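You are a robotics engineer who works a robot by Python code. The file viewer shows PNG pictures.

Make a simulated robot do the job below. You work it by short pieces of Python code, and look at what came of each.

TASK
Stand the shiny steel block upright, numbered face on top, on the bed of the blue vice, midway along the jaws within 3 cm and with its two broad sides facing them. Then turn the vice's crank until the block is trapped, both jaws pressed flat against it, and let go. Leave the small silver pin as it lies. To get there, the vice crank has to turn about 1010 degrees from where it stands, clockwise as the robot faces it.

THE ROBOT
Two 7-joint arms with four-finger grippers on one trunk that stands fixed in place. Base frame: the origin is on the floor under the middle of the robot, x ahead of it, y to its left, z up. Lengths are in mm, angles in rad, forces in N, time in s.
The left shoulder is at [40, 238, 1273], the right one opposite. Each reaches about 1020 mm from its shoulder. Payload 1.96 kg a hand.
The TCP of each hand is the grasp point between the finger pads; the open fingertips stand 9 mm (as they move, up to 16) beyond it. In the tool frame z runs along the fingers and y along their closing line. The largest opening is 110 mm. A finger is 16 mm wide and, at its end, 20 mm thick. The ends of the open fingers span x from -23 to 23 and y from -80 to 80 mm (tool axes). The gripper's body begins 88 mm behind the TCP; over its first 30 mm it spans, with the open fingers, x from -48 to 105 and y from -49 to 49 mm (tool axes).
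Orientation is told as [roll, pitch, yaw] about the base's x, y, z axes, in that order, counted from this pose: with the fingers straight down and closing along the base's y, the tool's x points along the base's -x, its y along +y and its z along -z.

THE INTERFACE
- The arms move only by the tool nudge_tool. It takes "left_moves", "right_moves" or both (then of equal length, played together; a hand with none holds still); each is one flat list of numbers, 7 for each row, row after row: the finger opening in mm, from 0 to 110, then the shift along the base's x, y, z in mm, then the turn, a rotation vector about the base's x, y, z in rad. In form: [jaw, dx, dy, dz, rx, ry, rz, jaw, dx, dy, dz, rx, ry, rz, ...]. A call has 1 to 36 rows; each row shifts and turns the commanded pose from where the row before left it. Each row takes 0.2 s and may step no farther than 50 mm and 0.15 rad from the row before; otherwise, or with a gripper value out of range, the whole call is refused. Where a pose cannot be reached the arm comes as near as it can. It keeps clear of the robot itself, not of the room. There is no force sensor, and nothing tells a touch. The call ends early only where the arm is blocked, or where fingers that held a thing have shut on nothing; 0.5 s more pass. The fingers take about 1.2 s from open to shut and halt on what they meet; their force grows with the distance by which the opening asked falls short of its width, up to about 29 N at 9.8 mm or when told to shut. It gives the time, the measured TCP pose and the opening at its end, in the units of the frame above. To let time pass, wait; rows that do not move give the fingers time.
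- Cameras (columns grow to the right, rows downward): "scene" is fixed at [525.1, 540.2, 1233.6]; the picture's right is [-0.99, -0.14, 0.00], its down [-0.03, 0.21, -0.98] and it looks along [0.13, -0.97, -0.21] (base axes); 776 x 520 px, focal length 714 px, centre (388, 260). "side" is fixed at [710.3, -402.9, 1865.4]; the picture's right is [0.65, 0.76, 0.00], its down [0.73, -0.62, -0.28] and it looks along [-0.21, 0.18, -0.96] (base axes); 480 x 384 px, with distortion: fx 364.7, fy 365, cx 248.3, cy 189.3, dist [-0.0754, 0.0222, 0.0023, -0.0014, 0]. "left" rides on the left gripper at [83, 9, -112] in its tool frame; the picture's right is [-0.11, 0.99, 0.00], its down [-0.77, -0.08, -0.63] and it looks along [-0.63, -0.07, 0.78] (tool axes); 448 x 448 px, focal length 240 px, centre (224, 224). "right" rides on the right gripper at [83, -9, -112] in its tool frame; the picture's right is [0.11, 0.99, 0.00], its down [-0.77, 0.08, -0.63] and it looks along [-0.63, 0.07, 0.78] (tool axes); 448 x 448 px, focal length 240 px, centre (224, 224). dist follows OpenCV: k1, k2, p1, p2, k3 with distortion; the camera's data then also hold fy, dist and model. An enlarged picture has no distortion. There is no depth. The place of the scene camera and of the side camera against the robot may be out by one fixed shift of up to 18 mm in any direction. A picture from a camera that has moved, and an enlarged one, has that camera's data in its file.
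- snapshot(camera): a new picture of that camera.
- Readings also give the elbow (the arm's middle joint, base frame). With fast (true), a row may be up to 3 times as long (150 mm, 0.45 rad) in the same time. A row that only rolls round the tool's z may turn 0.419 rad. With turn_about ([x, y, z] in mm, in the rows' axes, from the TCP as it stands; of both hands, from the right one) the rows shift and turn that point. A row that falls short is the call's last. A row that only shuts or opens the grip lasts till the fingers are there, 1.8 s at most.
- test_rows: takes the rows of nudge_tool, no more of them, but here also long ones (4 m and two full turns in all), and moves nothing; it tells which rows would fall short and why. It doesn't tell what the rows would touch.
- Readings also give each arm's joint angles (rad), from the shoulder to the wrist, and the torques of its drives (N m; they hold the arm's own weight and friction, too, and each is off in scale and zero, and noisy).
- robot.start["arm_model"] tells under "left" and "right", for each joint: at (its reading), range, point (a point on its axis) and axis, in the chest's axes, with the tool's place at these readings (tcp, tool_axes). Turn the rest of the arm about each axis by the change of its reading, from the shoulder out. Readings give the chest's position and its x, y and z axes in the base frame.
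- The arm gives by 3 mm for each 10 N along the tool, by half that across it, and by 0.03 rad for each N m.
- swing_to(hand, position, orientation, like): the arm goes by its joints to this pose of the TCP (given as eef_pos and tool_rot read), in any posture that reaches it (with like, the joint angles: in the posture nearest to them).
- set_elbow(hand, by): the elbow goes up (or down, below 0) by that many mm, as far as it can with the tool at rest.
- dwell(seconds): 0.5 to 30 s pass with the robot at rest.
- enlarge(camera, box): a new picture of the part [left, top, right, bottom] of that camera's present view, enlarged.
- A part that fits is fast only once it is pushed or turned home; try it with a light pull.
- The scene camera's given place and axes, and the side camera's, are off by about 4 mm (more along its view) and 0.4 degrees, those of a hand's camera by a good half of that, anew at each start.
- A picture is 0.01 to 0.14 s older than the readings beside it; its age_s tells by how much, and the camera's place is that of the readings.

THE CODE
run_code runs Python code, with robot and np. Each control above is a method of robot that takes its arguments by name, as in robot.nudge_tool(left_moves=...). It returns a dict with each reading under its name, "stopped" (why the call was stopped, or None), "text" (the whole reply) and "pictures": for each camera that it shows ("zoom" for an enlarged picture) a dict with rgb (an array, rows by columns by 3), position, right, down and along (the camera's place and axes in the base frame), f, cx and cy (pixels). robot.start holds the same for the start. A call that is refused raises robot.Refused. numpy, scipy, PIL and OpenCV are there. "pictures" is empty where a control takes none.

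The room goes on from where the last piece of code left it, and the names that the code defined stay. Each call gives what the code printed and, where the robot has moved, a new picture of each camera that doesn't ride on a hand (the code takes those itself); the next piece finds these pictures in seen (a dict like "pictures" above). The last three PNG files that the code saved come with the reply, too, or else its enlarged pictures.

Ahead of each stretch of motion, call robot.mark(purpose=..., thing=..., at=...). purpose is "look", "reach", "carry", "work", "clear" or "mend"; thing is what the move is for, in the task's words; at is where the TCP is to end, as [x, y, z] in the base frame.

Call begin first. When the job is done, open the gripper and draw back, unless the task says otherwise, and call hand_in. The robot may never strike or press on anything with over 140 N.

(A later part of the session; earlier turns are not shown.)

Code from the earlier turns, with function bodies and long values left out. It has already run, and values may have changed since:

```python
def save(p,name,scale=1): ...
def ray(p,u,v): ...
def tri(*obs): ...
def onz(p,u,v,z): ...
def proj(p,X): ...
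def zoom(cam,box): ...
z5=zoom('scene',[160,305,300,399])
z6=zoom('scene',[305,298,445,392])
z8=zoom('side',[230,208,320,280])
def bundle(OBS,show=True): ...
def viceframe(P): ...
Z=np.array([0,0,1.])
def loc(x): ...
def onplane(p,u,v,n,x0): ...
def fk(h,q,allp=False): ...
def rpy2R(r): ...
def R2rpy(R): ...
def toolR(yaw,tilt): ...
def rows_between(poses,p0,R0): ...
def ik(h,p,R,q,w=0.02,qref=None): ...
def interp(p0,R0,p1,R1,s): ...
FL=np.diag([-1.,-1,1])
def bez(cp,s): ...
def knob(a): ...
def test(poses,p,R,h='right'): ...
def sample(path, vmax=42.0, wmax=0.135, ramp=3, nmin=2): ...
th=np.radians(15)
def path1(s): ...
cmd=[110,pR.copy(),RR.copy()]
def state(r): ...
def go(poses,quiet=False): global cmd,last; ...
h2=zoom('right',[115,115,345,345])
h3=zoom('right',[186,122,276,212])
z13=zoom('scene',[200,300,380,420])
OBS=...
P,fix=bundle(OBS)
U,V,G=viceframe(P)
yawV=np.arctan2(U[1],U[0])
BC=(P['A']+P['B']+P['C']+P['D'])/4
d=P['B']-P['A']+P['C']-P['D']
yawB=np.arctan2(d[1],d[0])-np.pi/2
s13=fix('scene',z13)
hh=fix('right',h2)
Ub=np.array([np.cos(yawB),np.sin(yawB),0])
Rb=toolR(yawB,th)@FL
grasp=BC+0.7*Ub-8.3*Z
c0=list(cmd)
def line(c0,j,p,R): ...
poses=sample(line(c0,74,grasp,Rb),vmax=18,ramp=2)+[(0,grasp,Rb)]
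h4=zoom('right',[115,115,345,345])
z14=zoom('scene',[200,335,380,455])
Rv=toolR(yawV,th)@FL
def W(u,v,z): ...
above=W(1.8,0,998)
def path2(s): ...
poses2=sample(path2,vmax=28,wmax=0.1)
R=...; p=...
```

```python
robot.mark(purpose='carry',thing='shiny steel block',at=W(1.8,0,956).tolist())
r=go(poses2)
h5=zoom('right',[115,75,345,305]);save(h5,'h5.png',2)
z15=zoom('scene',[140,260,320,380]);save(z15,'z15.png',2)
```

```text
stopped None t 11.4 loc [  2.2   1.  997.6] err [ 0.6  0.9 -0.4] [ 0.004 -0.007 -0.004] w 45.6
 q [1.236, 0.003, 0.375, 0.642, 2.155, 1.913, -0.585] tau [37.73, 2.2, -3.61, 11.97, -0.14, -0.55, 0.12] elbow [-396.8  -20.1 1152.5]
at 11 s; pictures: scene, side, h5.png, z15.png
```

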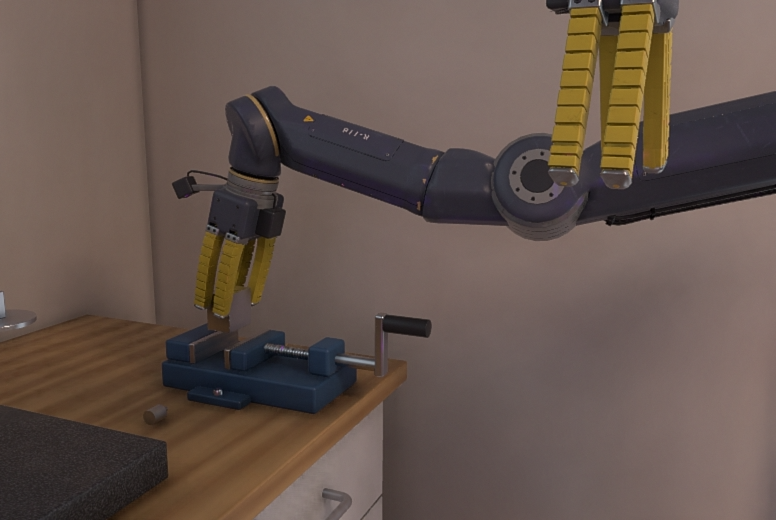

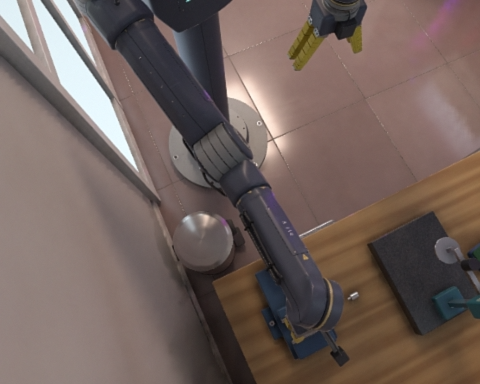

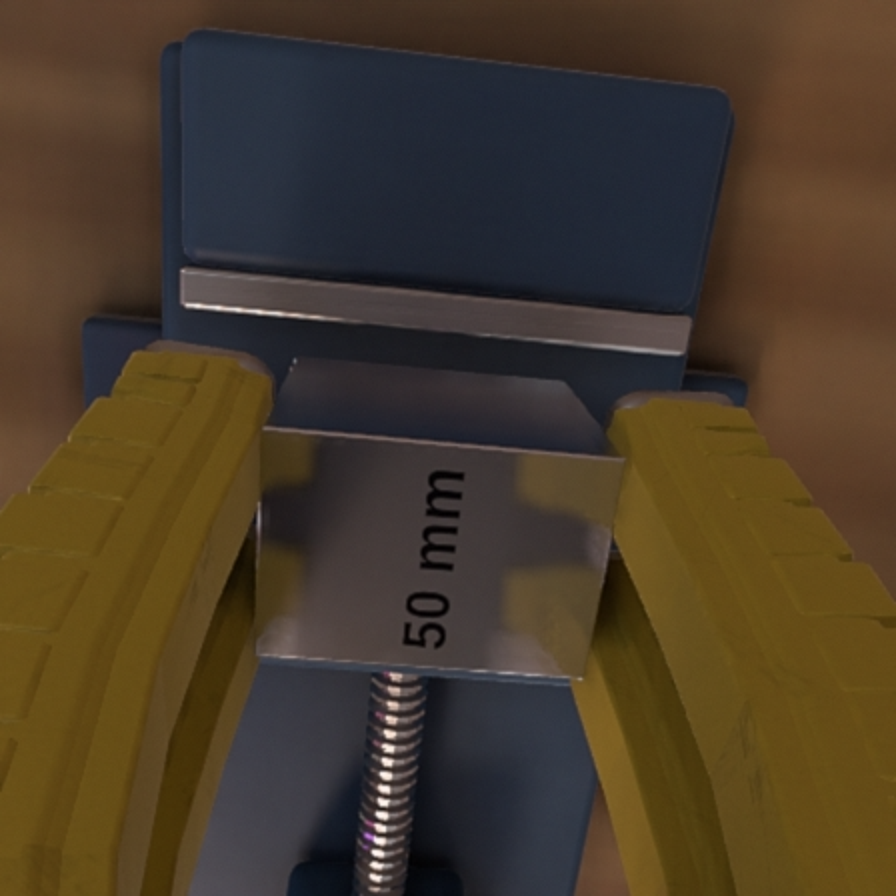

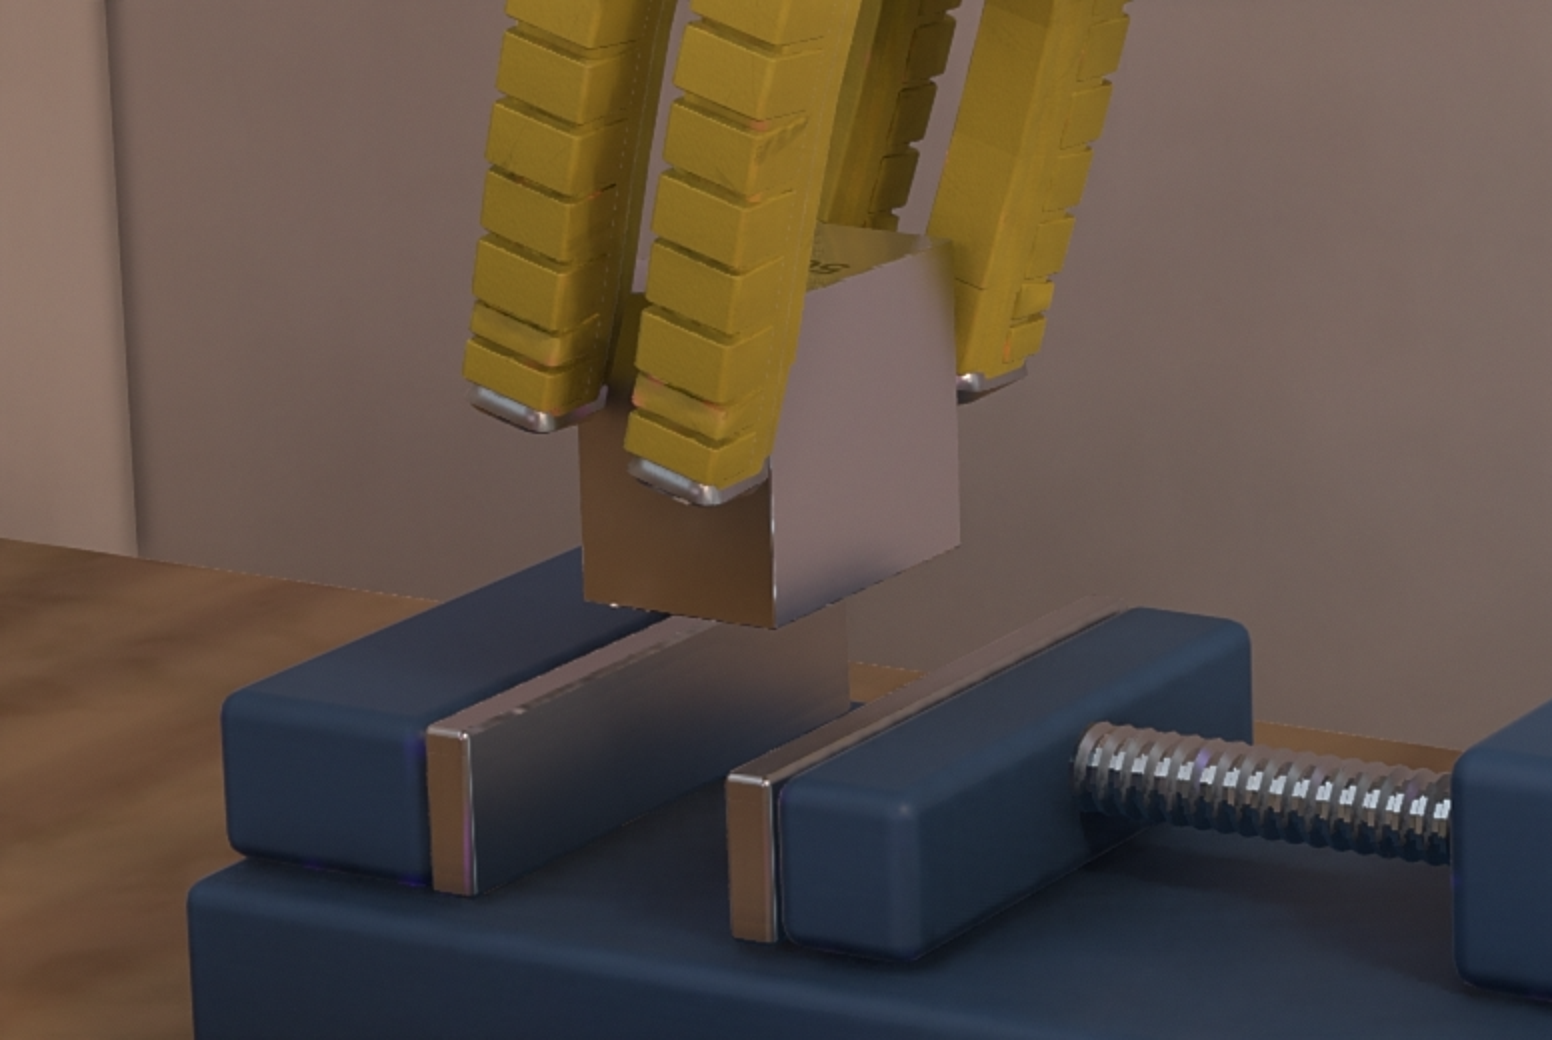

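```python
a=fix('right',h5);b=fix('scene',z15)
print('fixL',loc(tri((a,179/2,306/2),(b,470/2,735/2))[0]),loc(onz(a,179/2,306/2,941.2)),loc(onz(a,687/2,356/2,941.2)))
x,e=tri((a,295/2,358/2),(b,585/2,601/2));print('Cb',loc(x),e,'Db',loc(onz(a,566/2,382/2,x[2])))
print('Bb',loc(onplane(b,776/2,629/2,V,x)),'Ab',loc(onplane(b,960/2,545/2,V,x-49.6*V)))
for u,v in [(262,427),(625,458),(583,680),(256,658)]: print(loc(onz(a,u/2,v/2,x[2]+50)))
print('finger low',loc(onplane(b,712/2,506/2,V,G+42*V)),loc(onplane(b,543/2,434/2,V,G+42*V)))
print('plate bottom',loc(onplane(b,476/2,896/2,V,G+50*V)),'bed edge',loc(onplane(b,600/2,968/2,V,G+59*V)))
```

```text
fixL [ 24.   48.9 940.8] [ 24.6  49.3 941.2] [ 24.5 -50.5 941.2]
Cb [ 19.4  25.3 955.6] [0.3, 0.3] Db [ 19.9 -24.5 955.6]
Bb [-15.8  25.3 955.6] Ab [-15.6 -24.3 955. ]
[  19.8   24.6 1005.6]
[  20.   -24.4 1005.6]
[ -14.7  -24.4 1005.6]
[ -15.1   24.5 1005.6]
finger low [-17.4  42.  979.5] [ 12.3  42.  987.1]
plate bottom [ 22.7  50.  916. ] bed edge [ -6.3  59.  912. ]
at 11 s; pictures: none, as the robot has not moved
```

```python
place=W(1.2,-0.5,956.7)
robot.mark(purpose='carry',thing='shiny steel block',at=place.tolist())
c0=list(cmd)
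r=go([line(c0,0,place,Rv)(s) for s in (0.12,0.36,0.62,0.83,0.95,1)])
z16=zoom('scene',[150,290,290,384]);save(z16,'z16.png',2)
h6=zoom('right',[115,75,345,305]);save(h6,'h6.png',2)
```

```text
stopped None t 12.7 loc [  0.1   0.5 956.6] err [-0.8  1.3 -0.1] [ 0.002 -0.004  0.003] w 45.6
 q [1.203, 0.002, 0.41, 0.604, 2.183, 1.81, -0.545] tau [35.34, 0.22, -3.8, 10.23, -0.25, -0.42, 0.09] elbow [-398.   -24.6 1142.5]
at 13 s; pictures: scene, side, z16.png, h6.png
```

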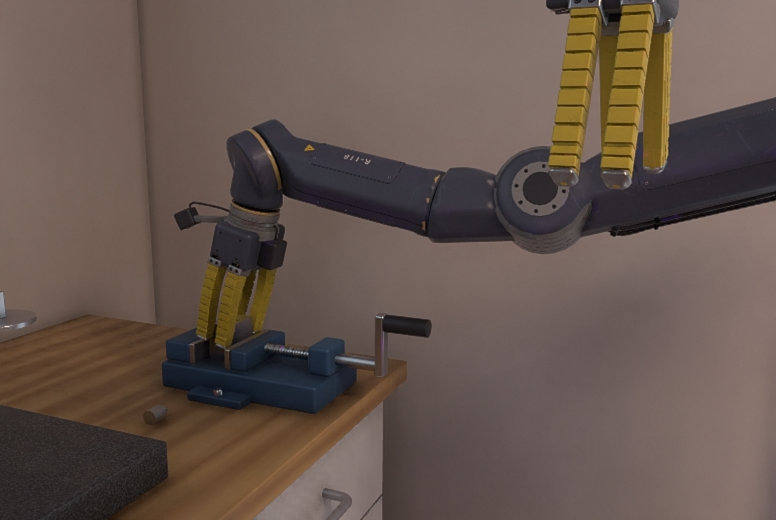

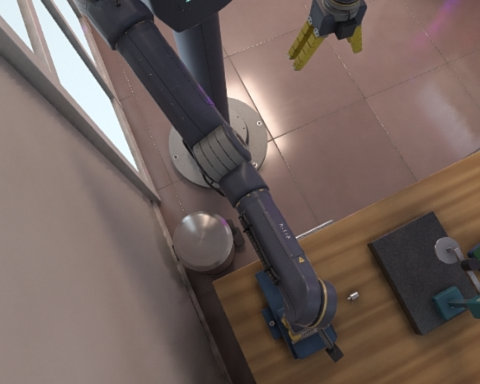

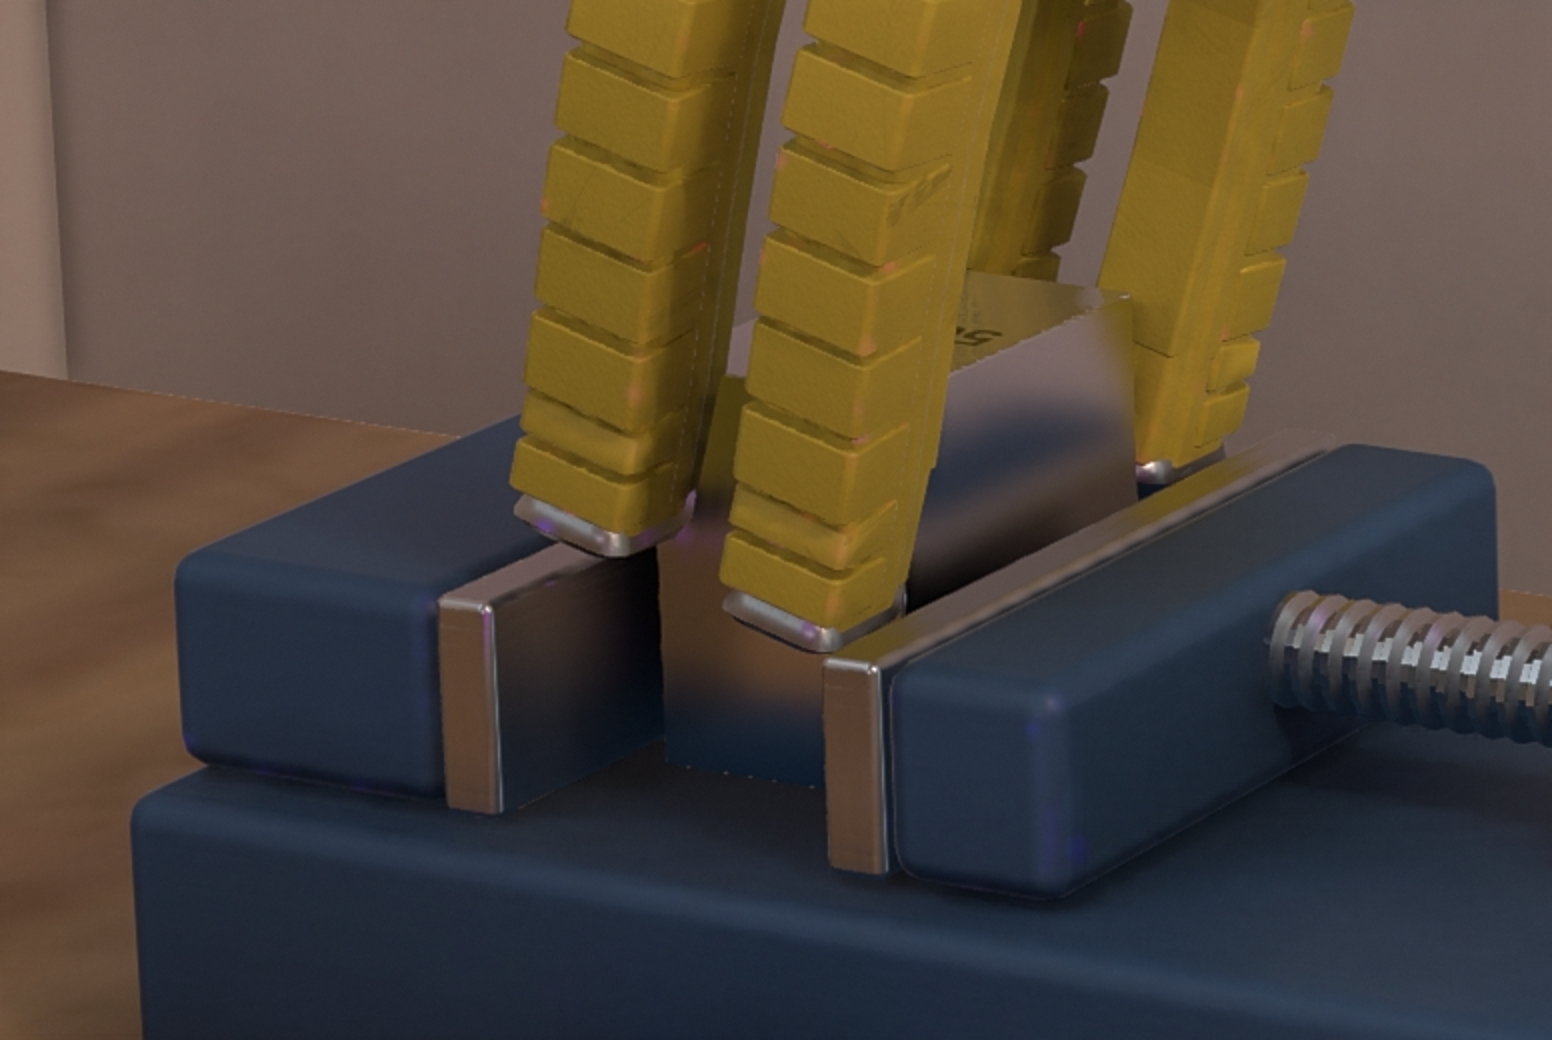

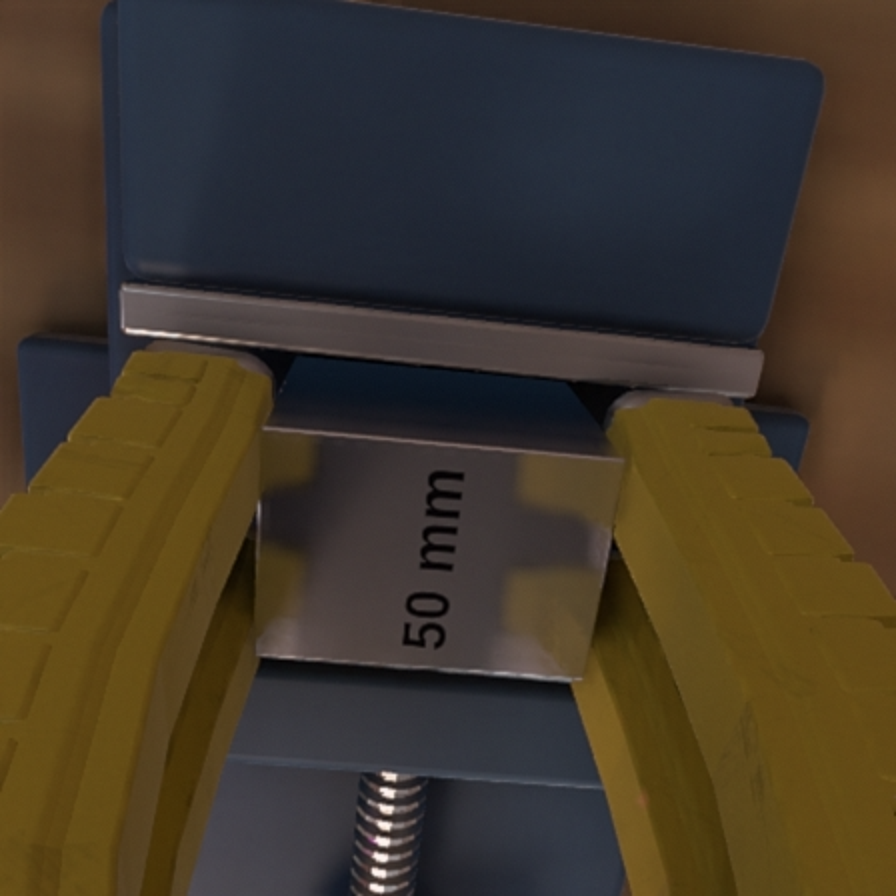

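```python
s6=fix('scene',z6);s8=fix('side',z8);s5=fix('scene',z5)
print('knob',loc(P['knob']))
for nm,u,v in [('shaft top',386,333),('shaft bot',386,402),('knob root top',450,91),('root bot',443,190)]:
    print(nm,loc(onplane(s6,u,v,V,G)))
print('screw end',loc(onplane(s5,595,241,V,G)))
print('block bottom',loc(onplane(fix('scene',z16),667/2,765/2,V,G+25*V)))
AX=W(-256,0,931.5)
for tilt,dy in [(90,0),(80,0),(75,0),(70,0),(80,8),(90,10)]:
    Rc=toolR(yawV+np.radians(dy),np.radians(tilt))@FL
    poses=[(68,place-55*Rv[:,2],Rv),(68,W(-120,0,1050),interp(place,Rv,place,Rc,.5)[1]),(60,knob(0)+60*Z,Rc),(50,knob(0),Rc)]
    poses+=[(20,knob(a),Rc) for a in np.radians(np.arange(36,1081,36))]
    print(tilt,dy,test(poses,cmd[1],cmd[2]))
    q=np.array(last['right_joint angles']);Q=[]
    for j,p,R in poses:
        q,e=ik('right',p,R,q);Q.append(np.r_[q,loc(fk('right',q,True)[2][3])])
    Q=np.array(Q)[3:];print(Q.min(0).round(2),Q.max(0).round(2),np.abs(np.diff(Q,axis=0)).max(0)[:7].round(2),sep='\n')
```

```text
knob [-279.5    0.5  986.5]
shaft top [-209.6    0.   939.7]
shaft bot [-209.6    0.   923.5]
knob root top [-224.9   -0.   997.3]
root bot [-223.3   -0.   974.6]
screw end [-55.6  -0.  931.4]
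block bottom [ 17.8  25.  914.6]
90 0 every row is in reach
[  -0.05   -0.38    0.13    1.85    2.71    0.22   -0.21 -827.2   -63.1   833.6 ]
[   0.03   -0.13    0.2     2.11    2.86    0.6    -0.04 -798.1    47.4   862.3 ]
[0.03 0.07 0.03 0.08 0.06 0.12 0.07]
80 0 every row is in reach
[  -0.02   -0.4     0.12    1.94    2.6     0.54   -0.36 -818.7   -58.7   834.3 ]
[   0.09   -0.13    0.23    2.18    2.86    0.95   -0.15 -775.5    59.4   867.5 ]
[0.04 0.07 0.04 0.07 0.1  0.12 0.05]
75 0 every row is in reach
[  -0.     -0.4     0.12    1.97    2.54    0.7    -0.42 -810.4   -52.5   835.6 ]
[   0.13   -0.14    0.24    2.2     2.81    1.12   -0.22 -760.7    62.7   869.4 ]
[0.04 0.07 0.05 0.07 0.1  0.13 0.06]
70 0 every row is in reach
[   0.03   -0.4     0.12    2.      2.48    0.86   -0.49 -799.7   -44.4   837.9 ]
[   0.17   -0.15    0.26    2.22    2.75    1.29   -0.28 -743.8    66.4   872.1 ]
[0.05 0.07 0.06 0.07 0.1  0.13 0.07]
80 8 every row is in reach
[  -0.06   -0.18   -0.03    1.96    2.65    0.61   -0.44 -803.5  -165.6   830.4 ]
[   0.08    0.11    0.16    2.19    2.86    1.01    0.02 -756.    -30.8   841.2 ]
[0.05 0.17 0.05 0.07 0.08 0.12 0.19]
90 10 every row is in reach
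[  -0.09   -0.09   -0.04    1.87    2.7     0.28   -0.07 -812.6  -187.    830.2 ]
[   0.01    0.16    0.04    2.13    2.86    0.67    0.22 -774.3   -73.7   836.1 ]
[0.04 0.11 0.04 0.08 0.06 0.12 0.13]
at 13 s; pictures: scene, side
```

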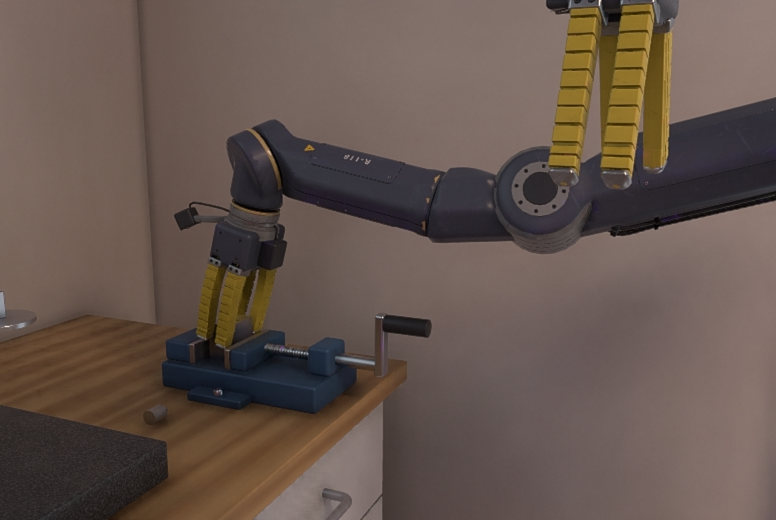

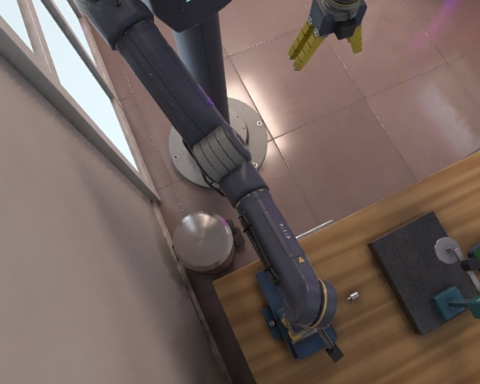

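```python
Rc=toolR(yawV+np.radians(4),np.radians(81))@FL
def ctcp(a,du=0): return knob(a)+(5+du)*U-5*Rc[:,2]   # pad ends on the handle's axis
k0=ctcp(0)
up=place-30*Rv[:,2]+4*U
def path3(s):
    if s<0.1: return 68,place+(up-place)*s/0.1,Rv
    s=(s-.1)/.9
    return 68-18*s,bez([up,up+70*Z-10*U,W(-120,0,1050),k0+110*Z-18*U,k0],s),interp(up,Rv,k0,Rc,s*s*(3-2*s))[1]
poses3=[(68,place,Rv)]+sample(path3,vmax=30,wmax=0.11)
print(len(poses3),test(poses3+[(20,ctcp(a),Rc) for a in np.radians(np.arange(45,541,45))],cmd[1],cmd[2]))
for j,p,R in poses3: print(round(j),loc(p),loc(p+R@[-23,0,15]),loc(p+R@[23,0,15]),loc(p+R@[-48,0,-88]))
```

```text
17 every row is in reach
68 [  1.2  -0.5 956.7] [-17.1  -0.5 936.3] [ 27.3  -0.5 948.2] [ -67.9   -0.5 1029.3]
68 [  0.1  -0.5 965. ] [-18.2  -0.5 944.6] [ 26.2  -0.5 956.5] [ -69.    -0.5 1037.6]
68 [ -2.1  -0.5 981.7] [-20.4  -0.5 961.3] [ 24.   -0.5 973.2] [ -71.2   -0.5 1054.3]
67 [  -9.5   -0.5 1005.6] [-27.4  -0.5 984.8] [ 16.8  -0.4 997.6] [ -80.2   -0.6 1076.7]
65 [ -30.3   -0.4 1026. ] [ -46.2   -0.4 1003.6] [  -3.4   -0.2 1020.4] [-107.1   -1.1 1090.4]
63 [ -53.9   -0.4 1037.6] [ -67.4   -0.4 1013.7] [ -26.6   -0.  1035. ] [-137.2   -1.8 1093.4]
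62 [ -77.6   -0.3 1045.2] [ -88.4   -0.3 1020. ] [ -50.1    0.2 1045.5] [-166.4   -2.4 1091.7]
60 [-101.4   -0.3 1050.6] [-109.4   -0.2 1024.3] [ -74.1    0.4 1053.9] [-194.6   -3.1 1087.3]
59 [-125.4   -0.3 1054.4] [-130.6   -0.2 1027.5] [ -98.7    0.5 1060.6] [-222.1   -3.7 1080.8]
58 [-149.7   -0.3 1056.8] [-151.9   -0.1 1029.4] [-123.7    0.7 1065.8] [-248.6   -4.3 1072.6]
57 [-174.1   -0.3 1057.4] [-173.3    0.  1030. ] [-149.3    0.8 1069.2] [-274.1   -5.  1062.5]
56 [-198.6   -0.3 1055.7] [-194.9    0.1 1028.5] [-175.2    0.9 1070. ] [-298.6   -5.5 1050. ]
54 [-223.    -0.3 1049.9] [-216.4    0.3 1023.3] [-201.3    0.9 1066.7] [-321.7   -6.1 1033.5]
53 [-246.1   -0.3 1035.1] [-236.7    0.4 1009.3] [-226.3    0.9 1054.1] [-342.5   -6.6 1008.2]
51 [-256.4   -0.3 1012.4] [-245.6    0.4  987.2] [-237.8    0.9 1032.5] [-351.1   -6.9  980.1]
50 [-257.    -0.3  995.6] [-245.8    0.4  970.6] [-238.6    0.9 1016. ] [-351.2   -6.9  962.1]
50 [-255.9   -0.3  987.3] [-244.7    0.4  962.2] [-237.6    0.9 1007.7] [-350.1   -6.9  953.6]
at 13 s; pictures: scene, side
```

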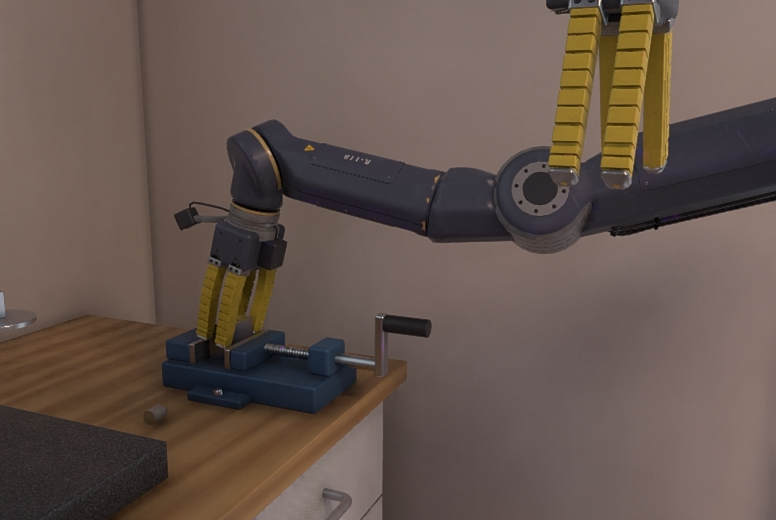

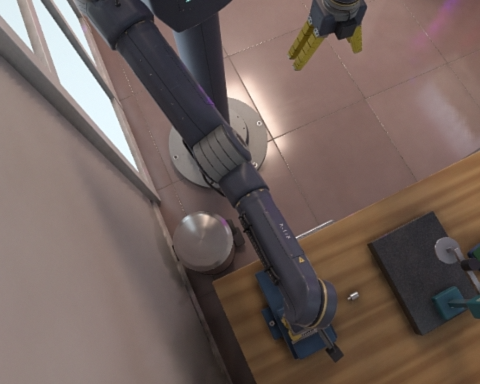

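```python
robot.mark(purpose='clear',thing='shiny steel block',at=place.tolist())
r=go(poses3[:1])
assert r['right_gripper_width']>60
robot.mark(purpose='reach',thing="vice's crank",at=k0.tolist())
r=go(poses3[1:])
z17=zoom('scene',[340,270,520,390]);save(z17,'z17.png',2)
h7=zoom('right',[115,115,345,345]);save(h7,'h7.png',2)
z18=zoom('side',[225,195,385,365]);save(z18,'z18.png',2)
```

```text
stopped None t 13.4 loc [ -0.1   0.8 957.1] err [-0.9  1.6  0.4] [ 0.    -0.003  0.006] w 68.5
 q [1.204, 0.002, 0.412, 0.599, 2.183, 1.805, -0.541] tau [31.21, 0.33, -2.29, 8.93, -0.12, -0.39, 0.14] elbow [-399.3  -22.  1141.2]
stopped None t 17.1 loc [-255.7    0.5  985.4] err [ 0.4  0.7 -1.9] [0.001 0.001 0.003] w 51.6
 q [0.061, -0.058, 0.01, 2.183, 2.627, 0.981, -0.119] tau [9.37, -1.62, -0.34, 8.79, -0.2, -1.09, 0.14] elbow [-763.8  -78.7  837.2]
at 17 s; pictures: scene, side, z17.png, h7.png, z18.png
```

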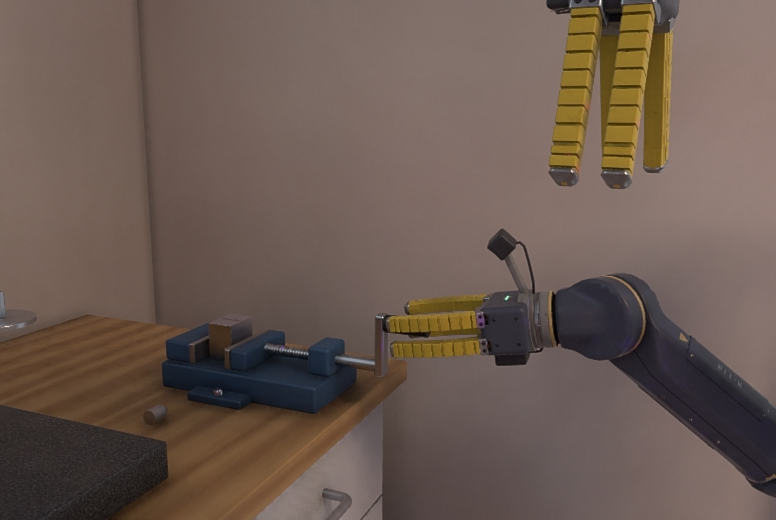

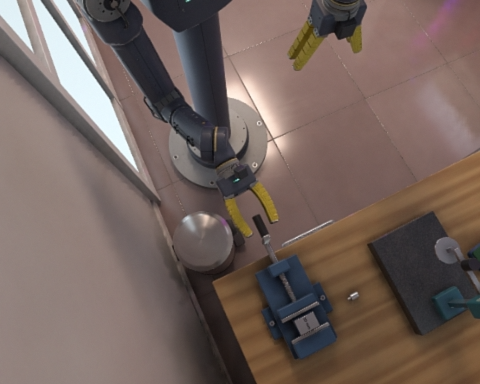

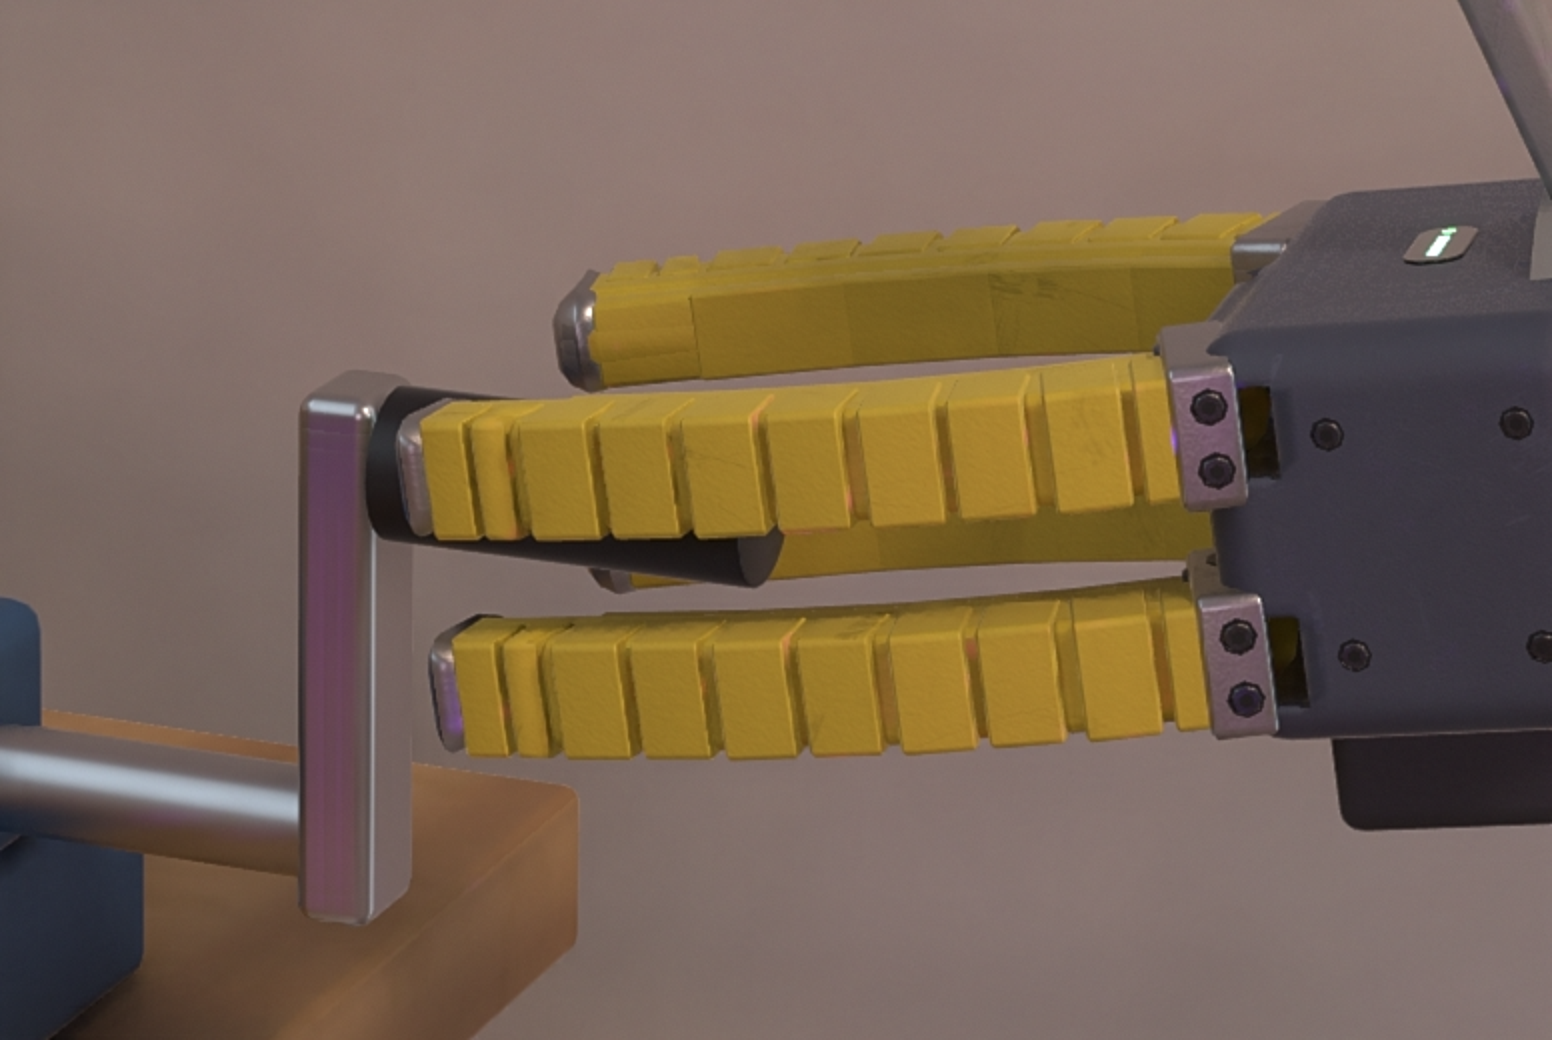

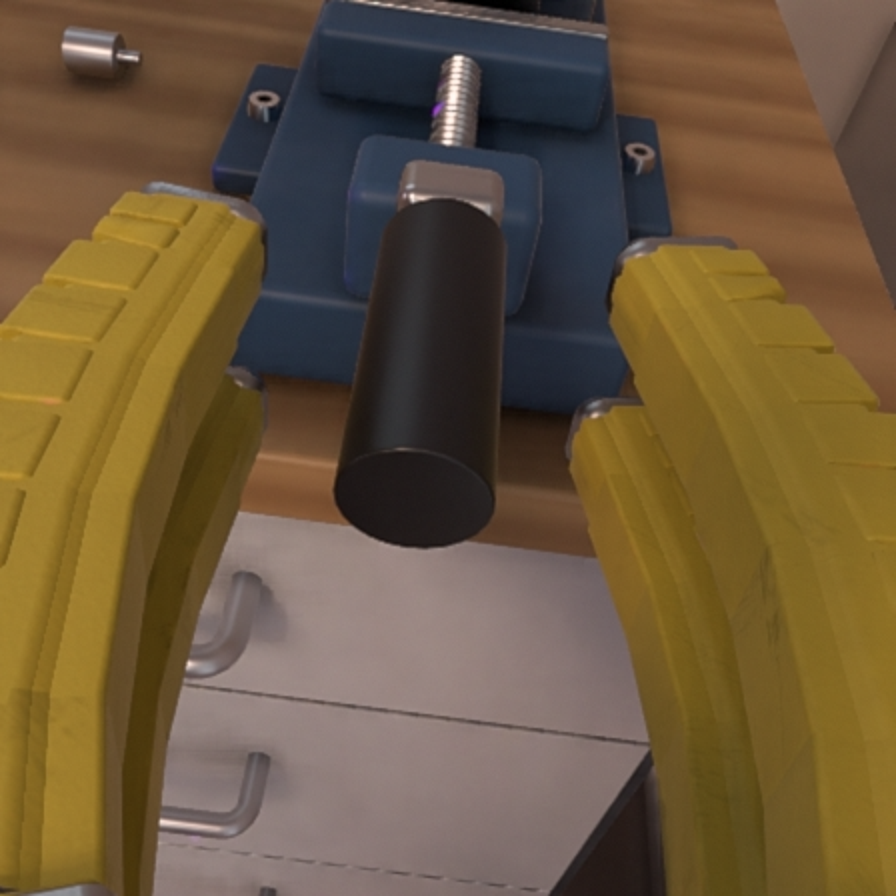

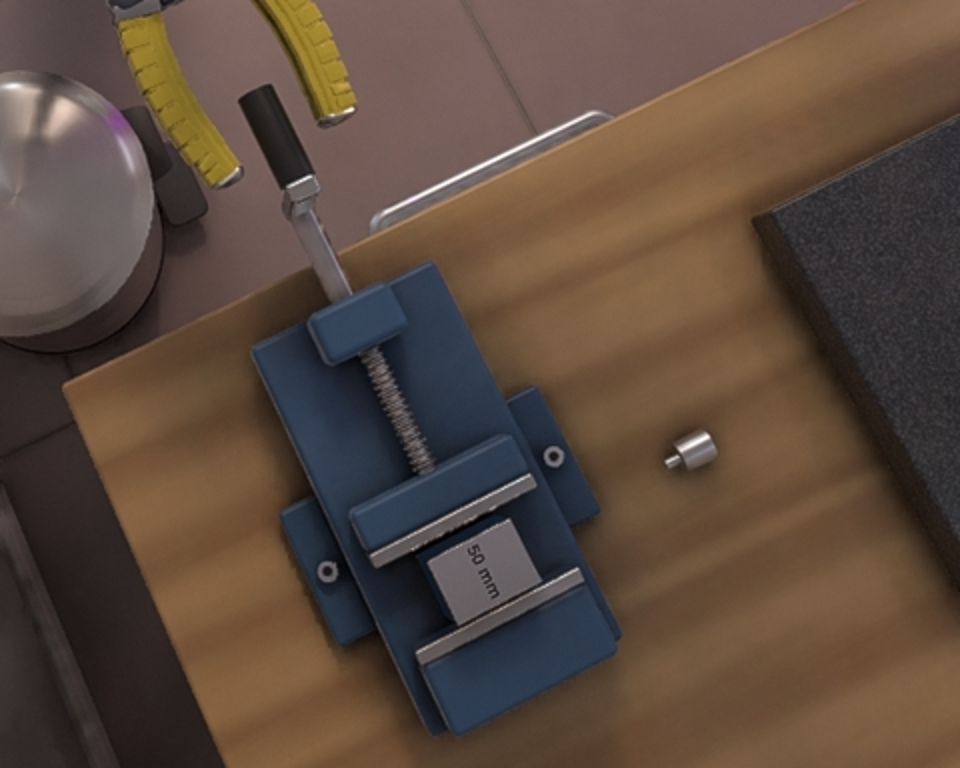

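```python
OBS+=[('knob','right',h7,415/2,498/2),('bolt','right',h7,264/2,99/2),('boltR','right',h7,640/2,152/2),('fixL','right',h5,179/2,306/2),('fixR','right',h5,687/2,356/2)]
P,fix=bundle(OBS)
U,V,G=viceframe(P);print(G,np.degrees(np.arctan2(U[1],U[0])),loc(P['knob']))
p,R=state(last);print('tcp',loc(p),'knob end in tool',(R.T@(P['knob']-p)).round(1))
s17=fix('scene',z17)
for u,v in [(420,470),(450,684)]: print((R.T@(onplane(s17,u/2,v/2,R[:,1],p-45*R[:,1])-p)).round(1))
print(test([(20,ctcp(a),Rc) for a in np.radians(np.arange(30,1081,30))],cmd[1],cmd[2]))
```

```text
cost 13.942747030614399 shift [3.4 6.3 3.2]
side [0.8 0.9 0.7] [-0.12  0.12 -0.03]
scene [ 0.9 -0.5 -1.1] [ 0.31  0.15 -0.28]
left [-1.  -0.3 -1. ] [ 0.01 -0.17  0.08]
right [-1.6 -0.3 -0.8] [0.06 0.19 0.11]
A [ 715.2 -180.8  929.9] [0.5 0.5 0.6]
B [ 754.7 -151.2  929.9] [0.5 0.5 0.6]
C [ 775.5 -178.7  930.1] [0.5 0.5 0.7]
Cb [ 775.8 -178.5  879.9] [0.5 0.5 0.8]
D [ 735.7 -208.5  929.9] [0.5 0.5 0.7]
bolt [ 849.  -256.3  897.6] [0.6 0.5 0.6]
boltR [ 811.5 -397.1  897.3] [0.7 0.5 0.6]
fixL [ 893.6 -292.8  941.3] [0.5 0.5 0.7]
fixR [ 867.9 -388.7  940.7] [0.5 0.5 0.6]
knob [ 588.  -261.5  987.1] [0.7 0.6 0.8]
movL [ 848.2 -280.5  941.3] [0.6 0.6 0.7]
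movR [ 822.6 -376.2  941. ] [0.6 0.5 0.6]
[ 858.08143363 -334.54802002  941.071237  ] -14.971715128198472 [-279.8    0.8  987.1]
tcp [-256.4    0.3  985.4] knob end in tool [ -2.   -2.2 -23.3]
[ 17.2 -45.    9.5]
[-12.2 -45.    9.7]
every row is in reach
at 17 s; pictures: scene, side
```

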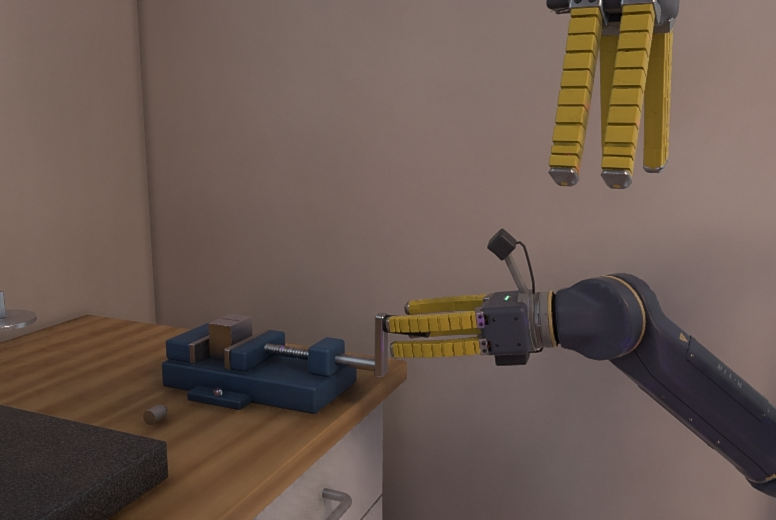

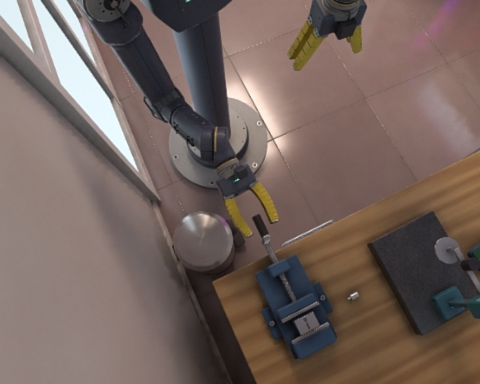

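```python
AX=W(-256.5,0,931.5)
robot.mark(purpose='reach',thing="vice's crank",at=cmd[1].tolist())
JW=13
r=go([(JW,cmd[1],cmd[2])])
z19=zoom('scene',[340,270,520,390]);save(z19,'z19.png')
h8=zoom('right',[115,115,345,345]);save(h8,'h8.png',2)
```

```text
stopped None t 18.0 loc [-256.3    0.4  985.7] err [ 0.5  0.7 -1.6] [0.002 0.001 0.002] w 14.5
 q [0.061, -0.058, 0.01, 2.185, 2.627, 0.983, -0.119] tau [9.15, -2.24, -1.21, 9.07, -0.53, -1.4, 0.29] elbow [-764.5  -78.5  837.2]
at 18 s; pictures: scene, side, z19.png, h8.png
```

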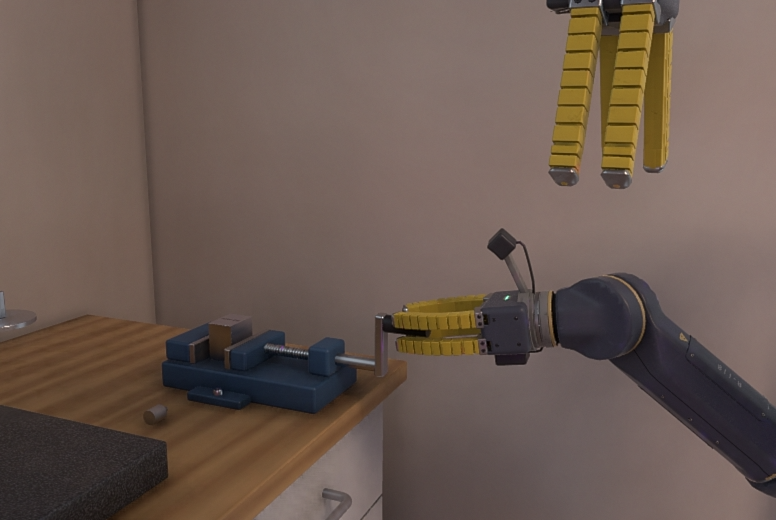

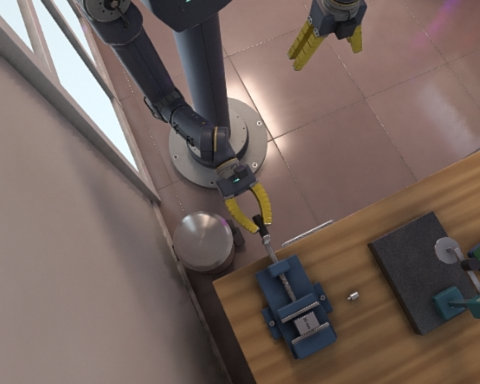

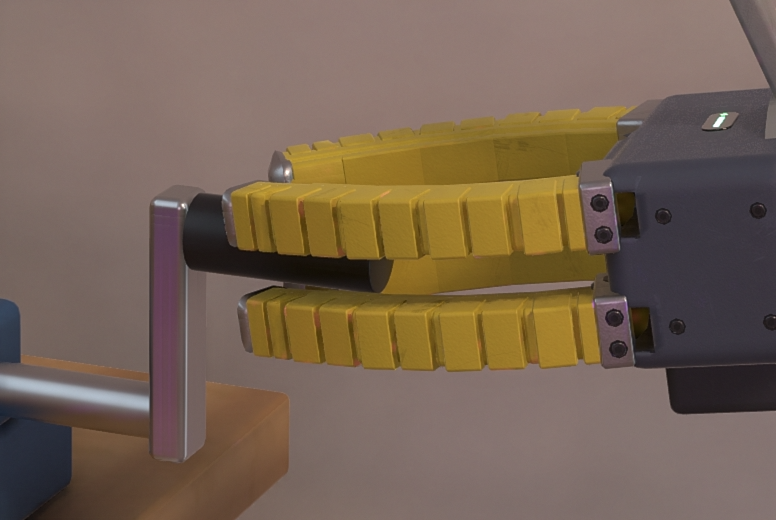

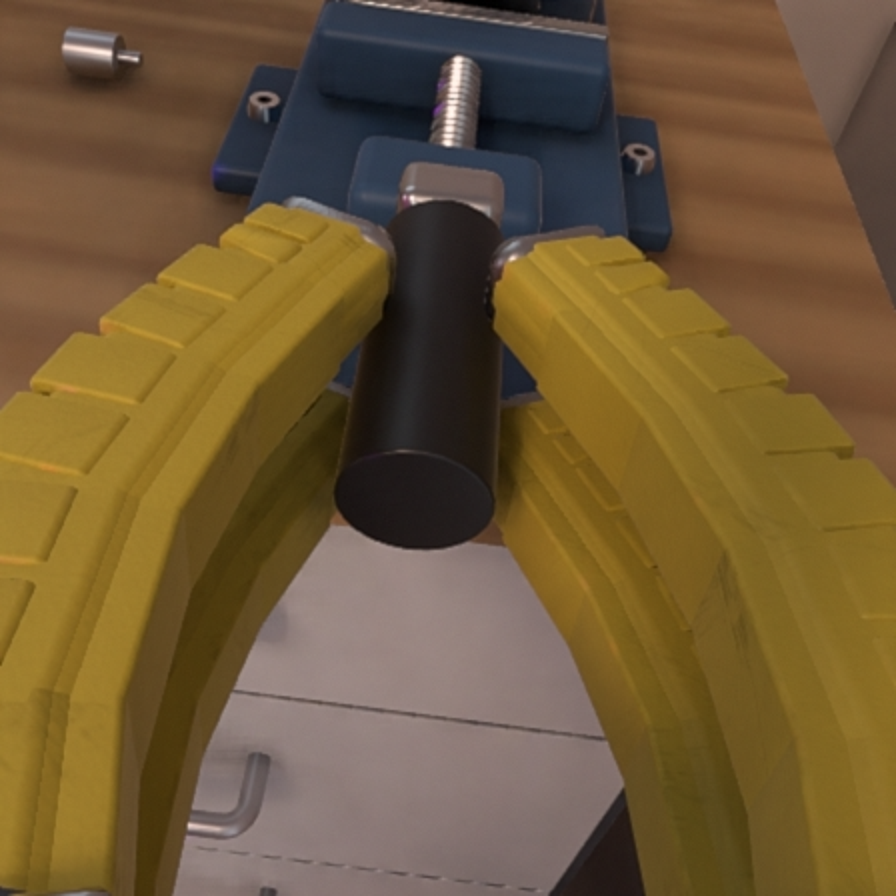

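```python
def crank(a0,a1,j,step=16,ramp=2,du=lambda a:0):
    return sample(lambda s:(j,ctcp(np.radians(a0+(a1-a0)*s),du(a0+(a1-a0)*s)),Rc),vmax=55*np.radians(step),ramp=ramp)
def ang(r):
    p,R=state(r);d=p+5*R[:,2]-AX
    return round(float(np.degrees(np.arctan2(-d@V,d[2]))%360),1),round(float(np.hypot(d@V,d[2])),1)
robot.mark(purpose='work',thing="vice's crank",at=ctcp(np.pi).tolist())
r=go(crank(0,180,JW,step=14));print(ang(r))
z20=zoom('scene',[150,280,480,500]);save(z20,'z20.png',2)
h9=zoom('right',[115,115,345,345]);save(h9,'h9.png',2)
z21=zoom('side',[225,195,385,365]);save(z21,'z21.png',2)
```

```text
stopped None t 21.5 loc [-256.1   -0.5  876.6] err [ 0.2 -0.3 -0.7] [ 0.001 -0.004  0.002] w 14.7
 q [-0.04, 0.049, -0.082, 1.95, 2.468, 0.66, 0.358] tau [7.8, -1.85, -2.16, 9.78, -0.45, -1.1, 0.11] elbow [-793.8 -135.2  830.1]
(179.8, 55.7)
at 21 s; pictures: scene, side, z20.png, h9.png, z21.png
```

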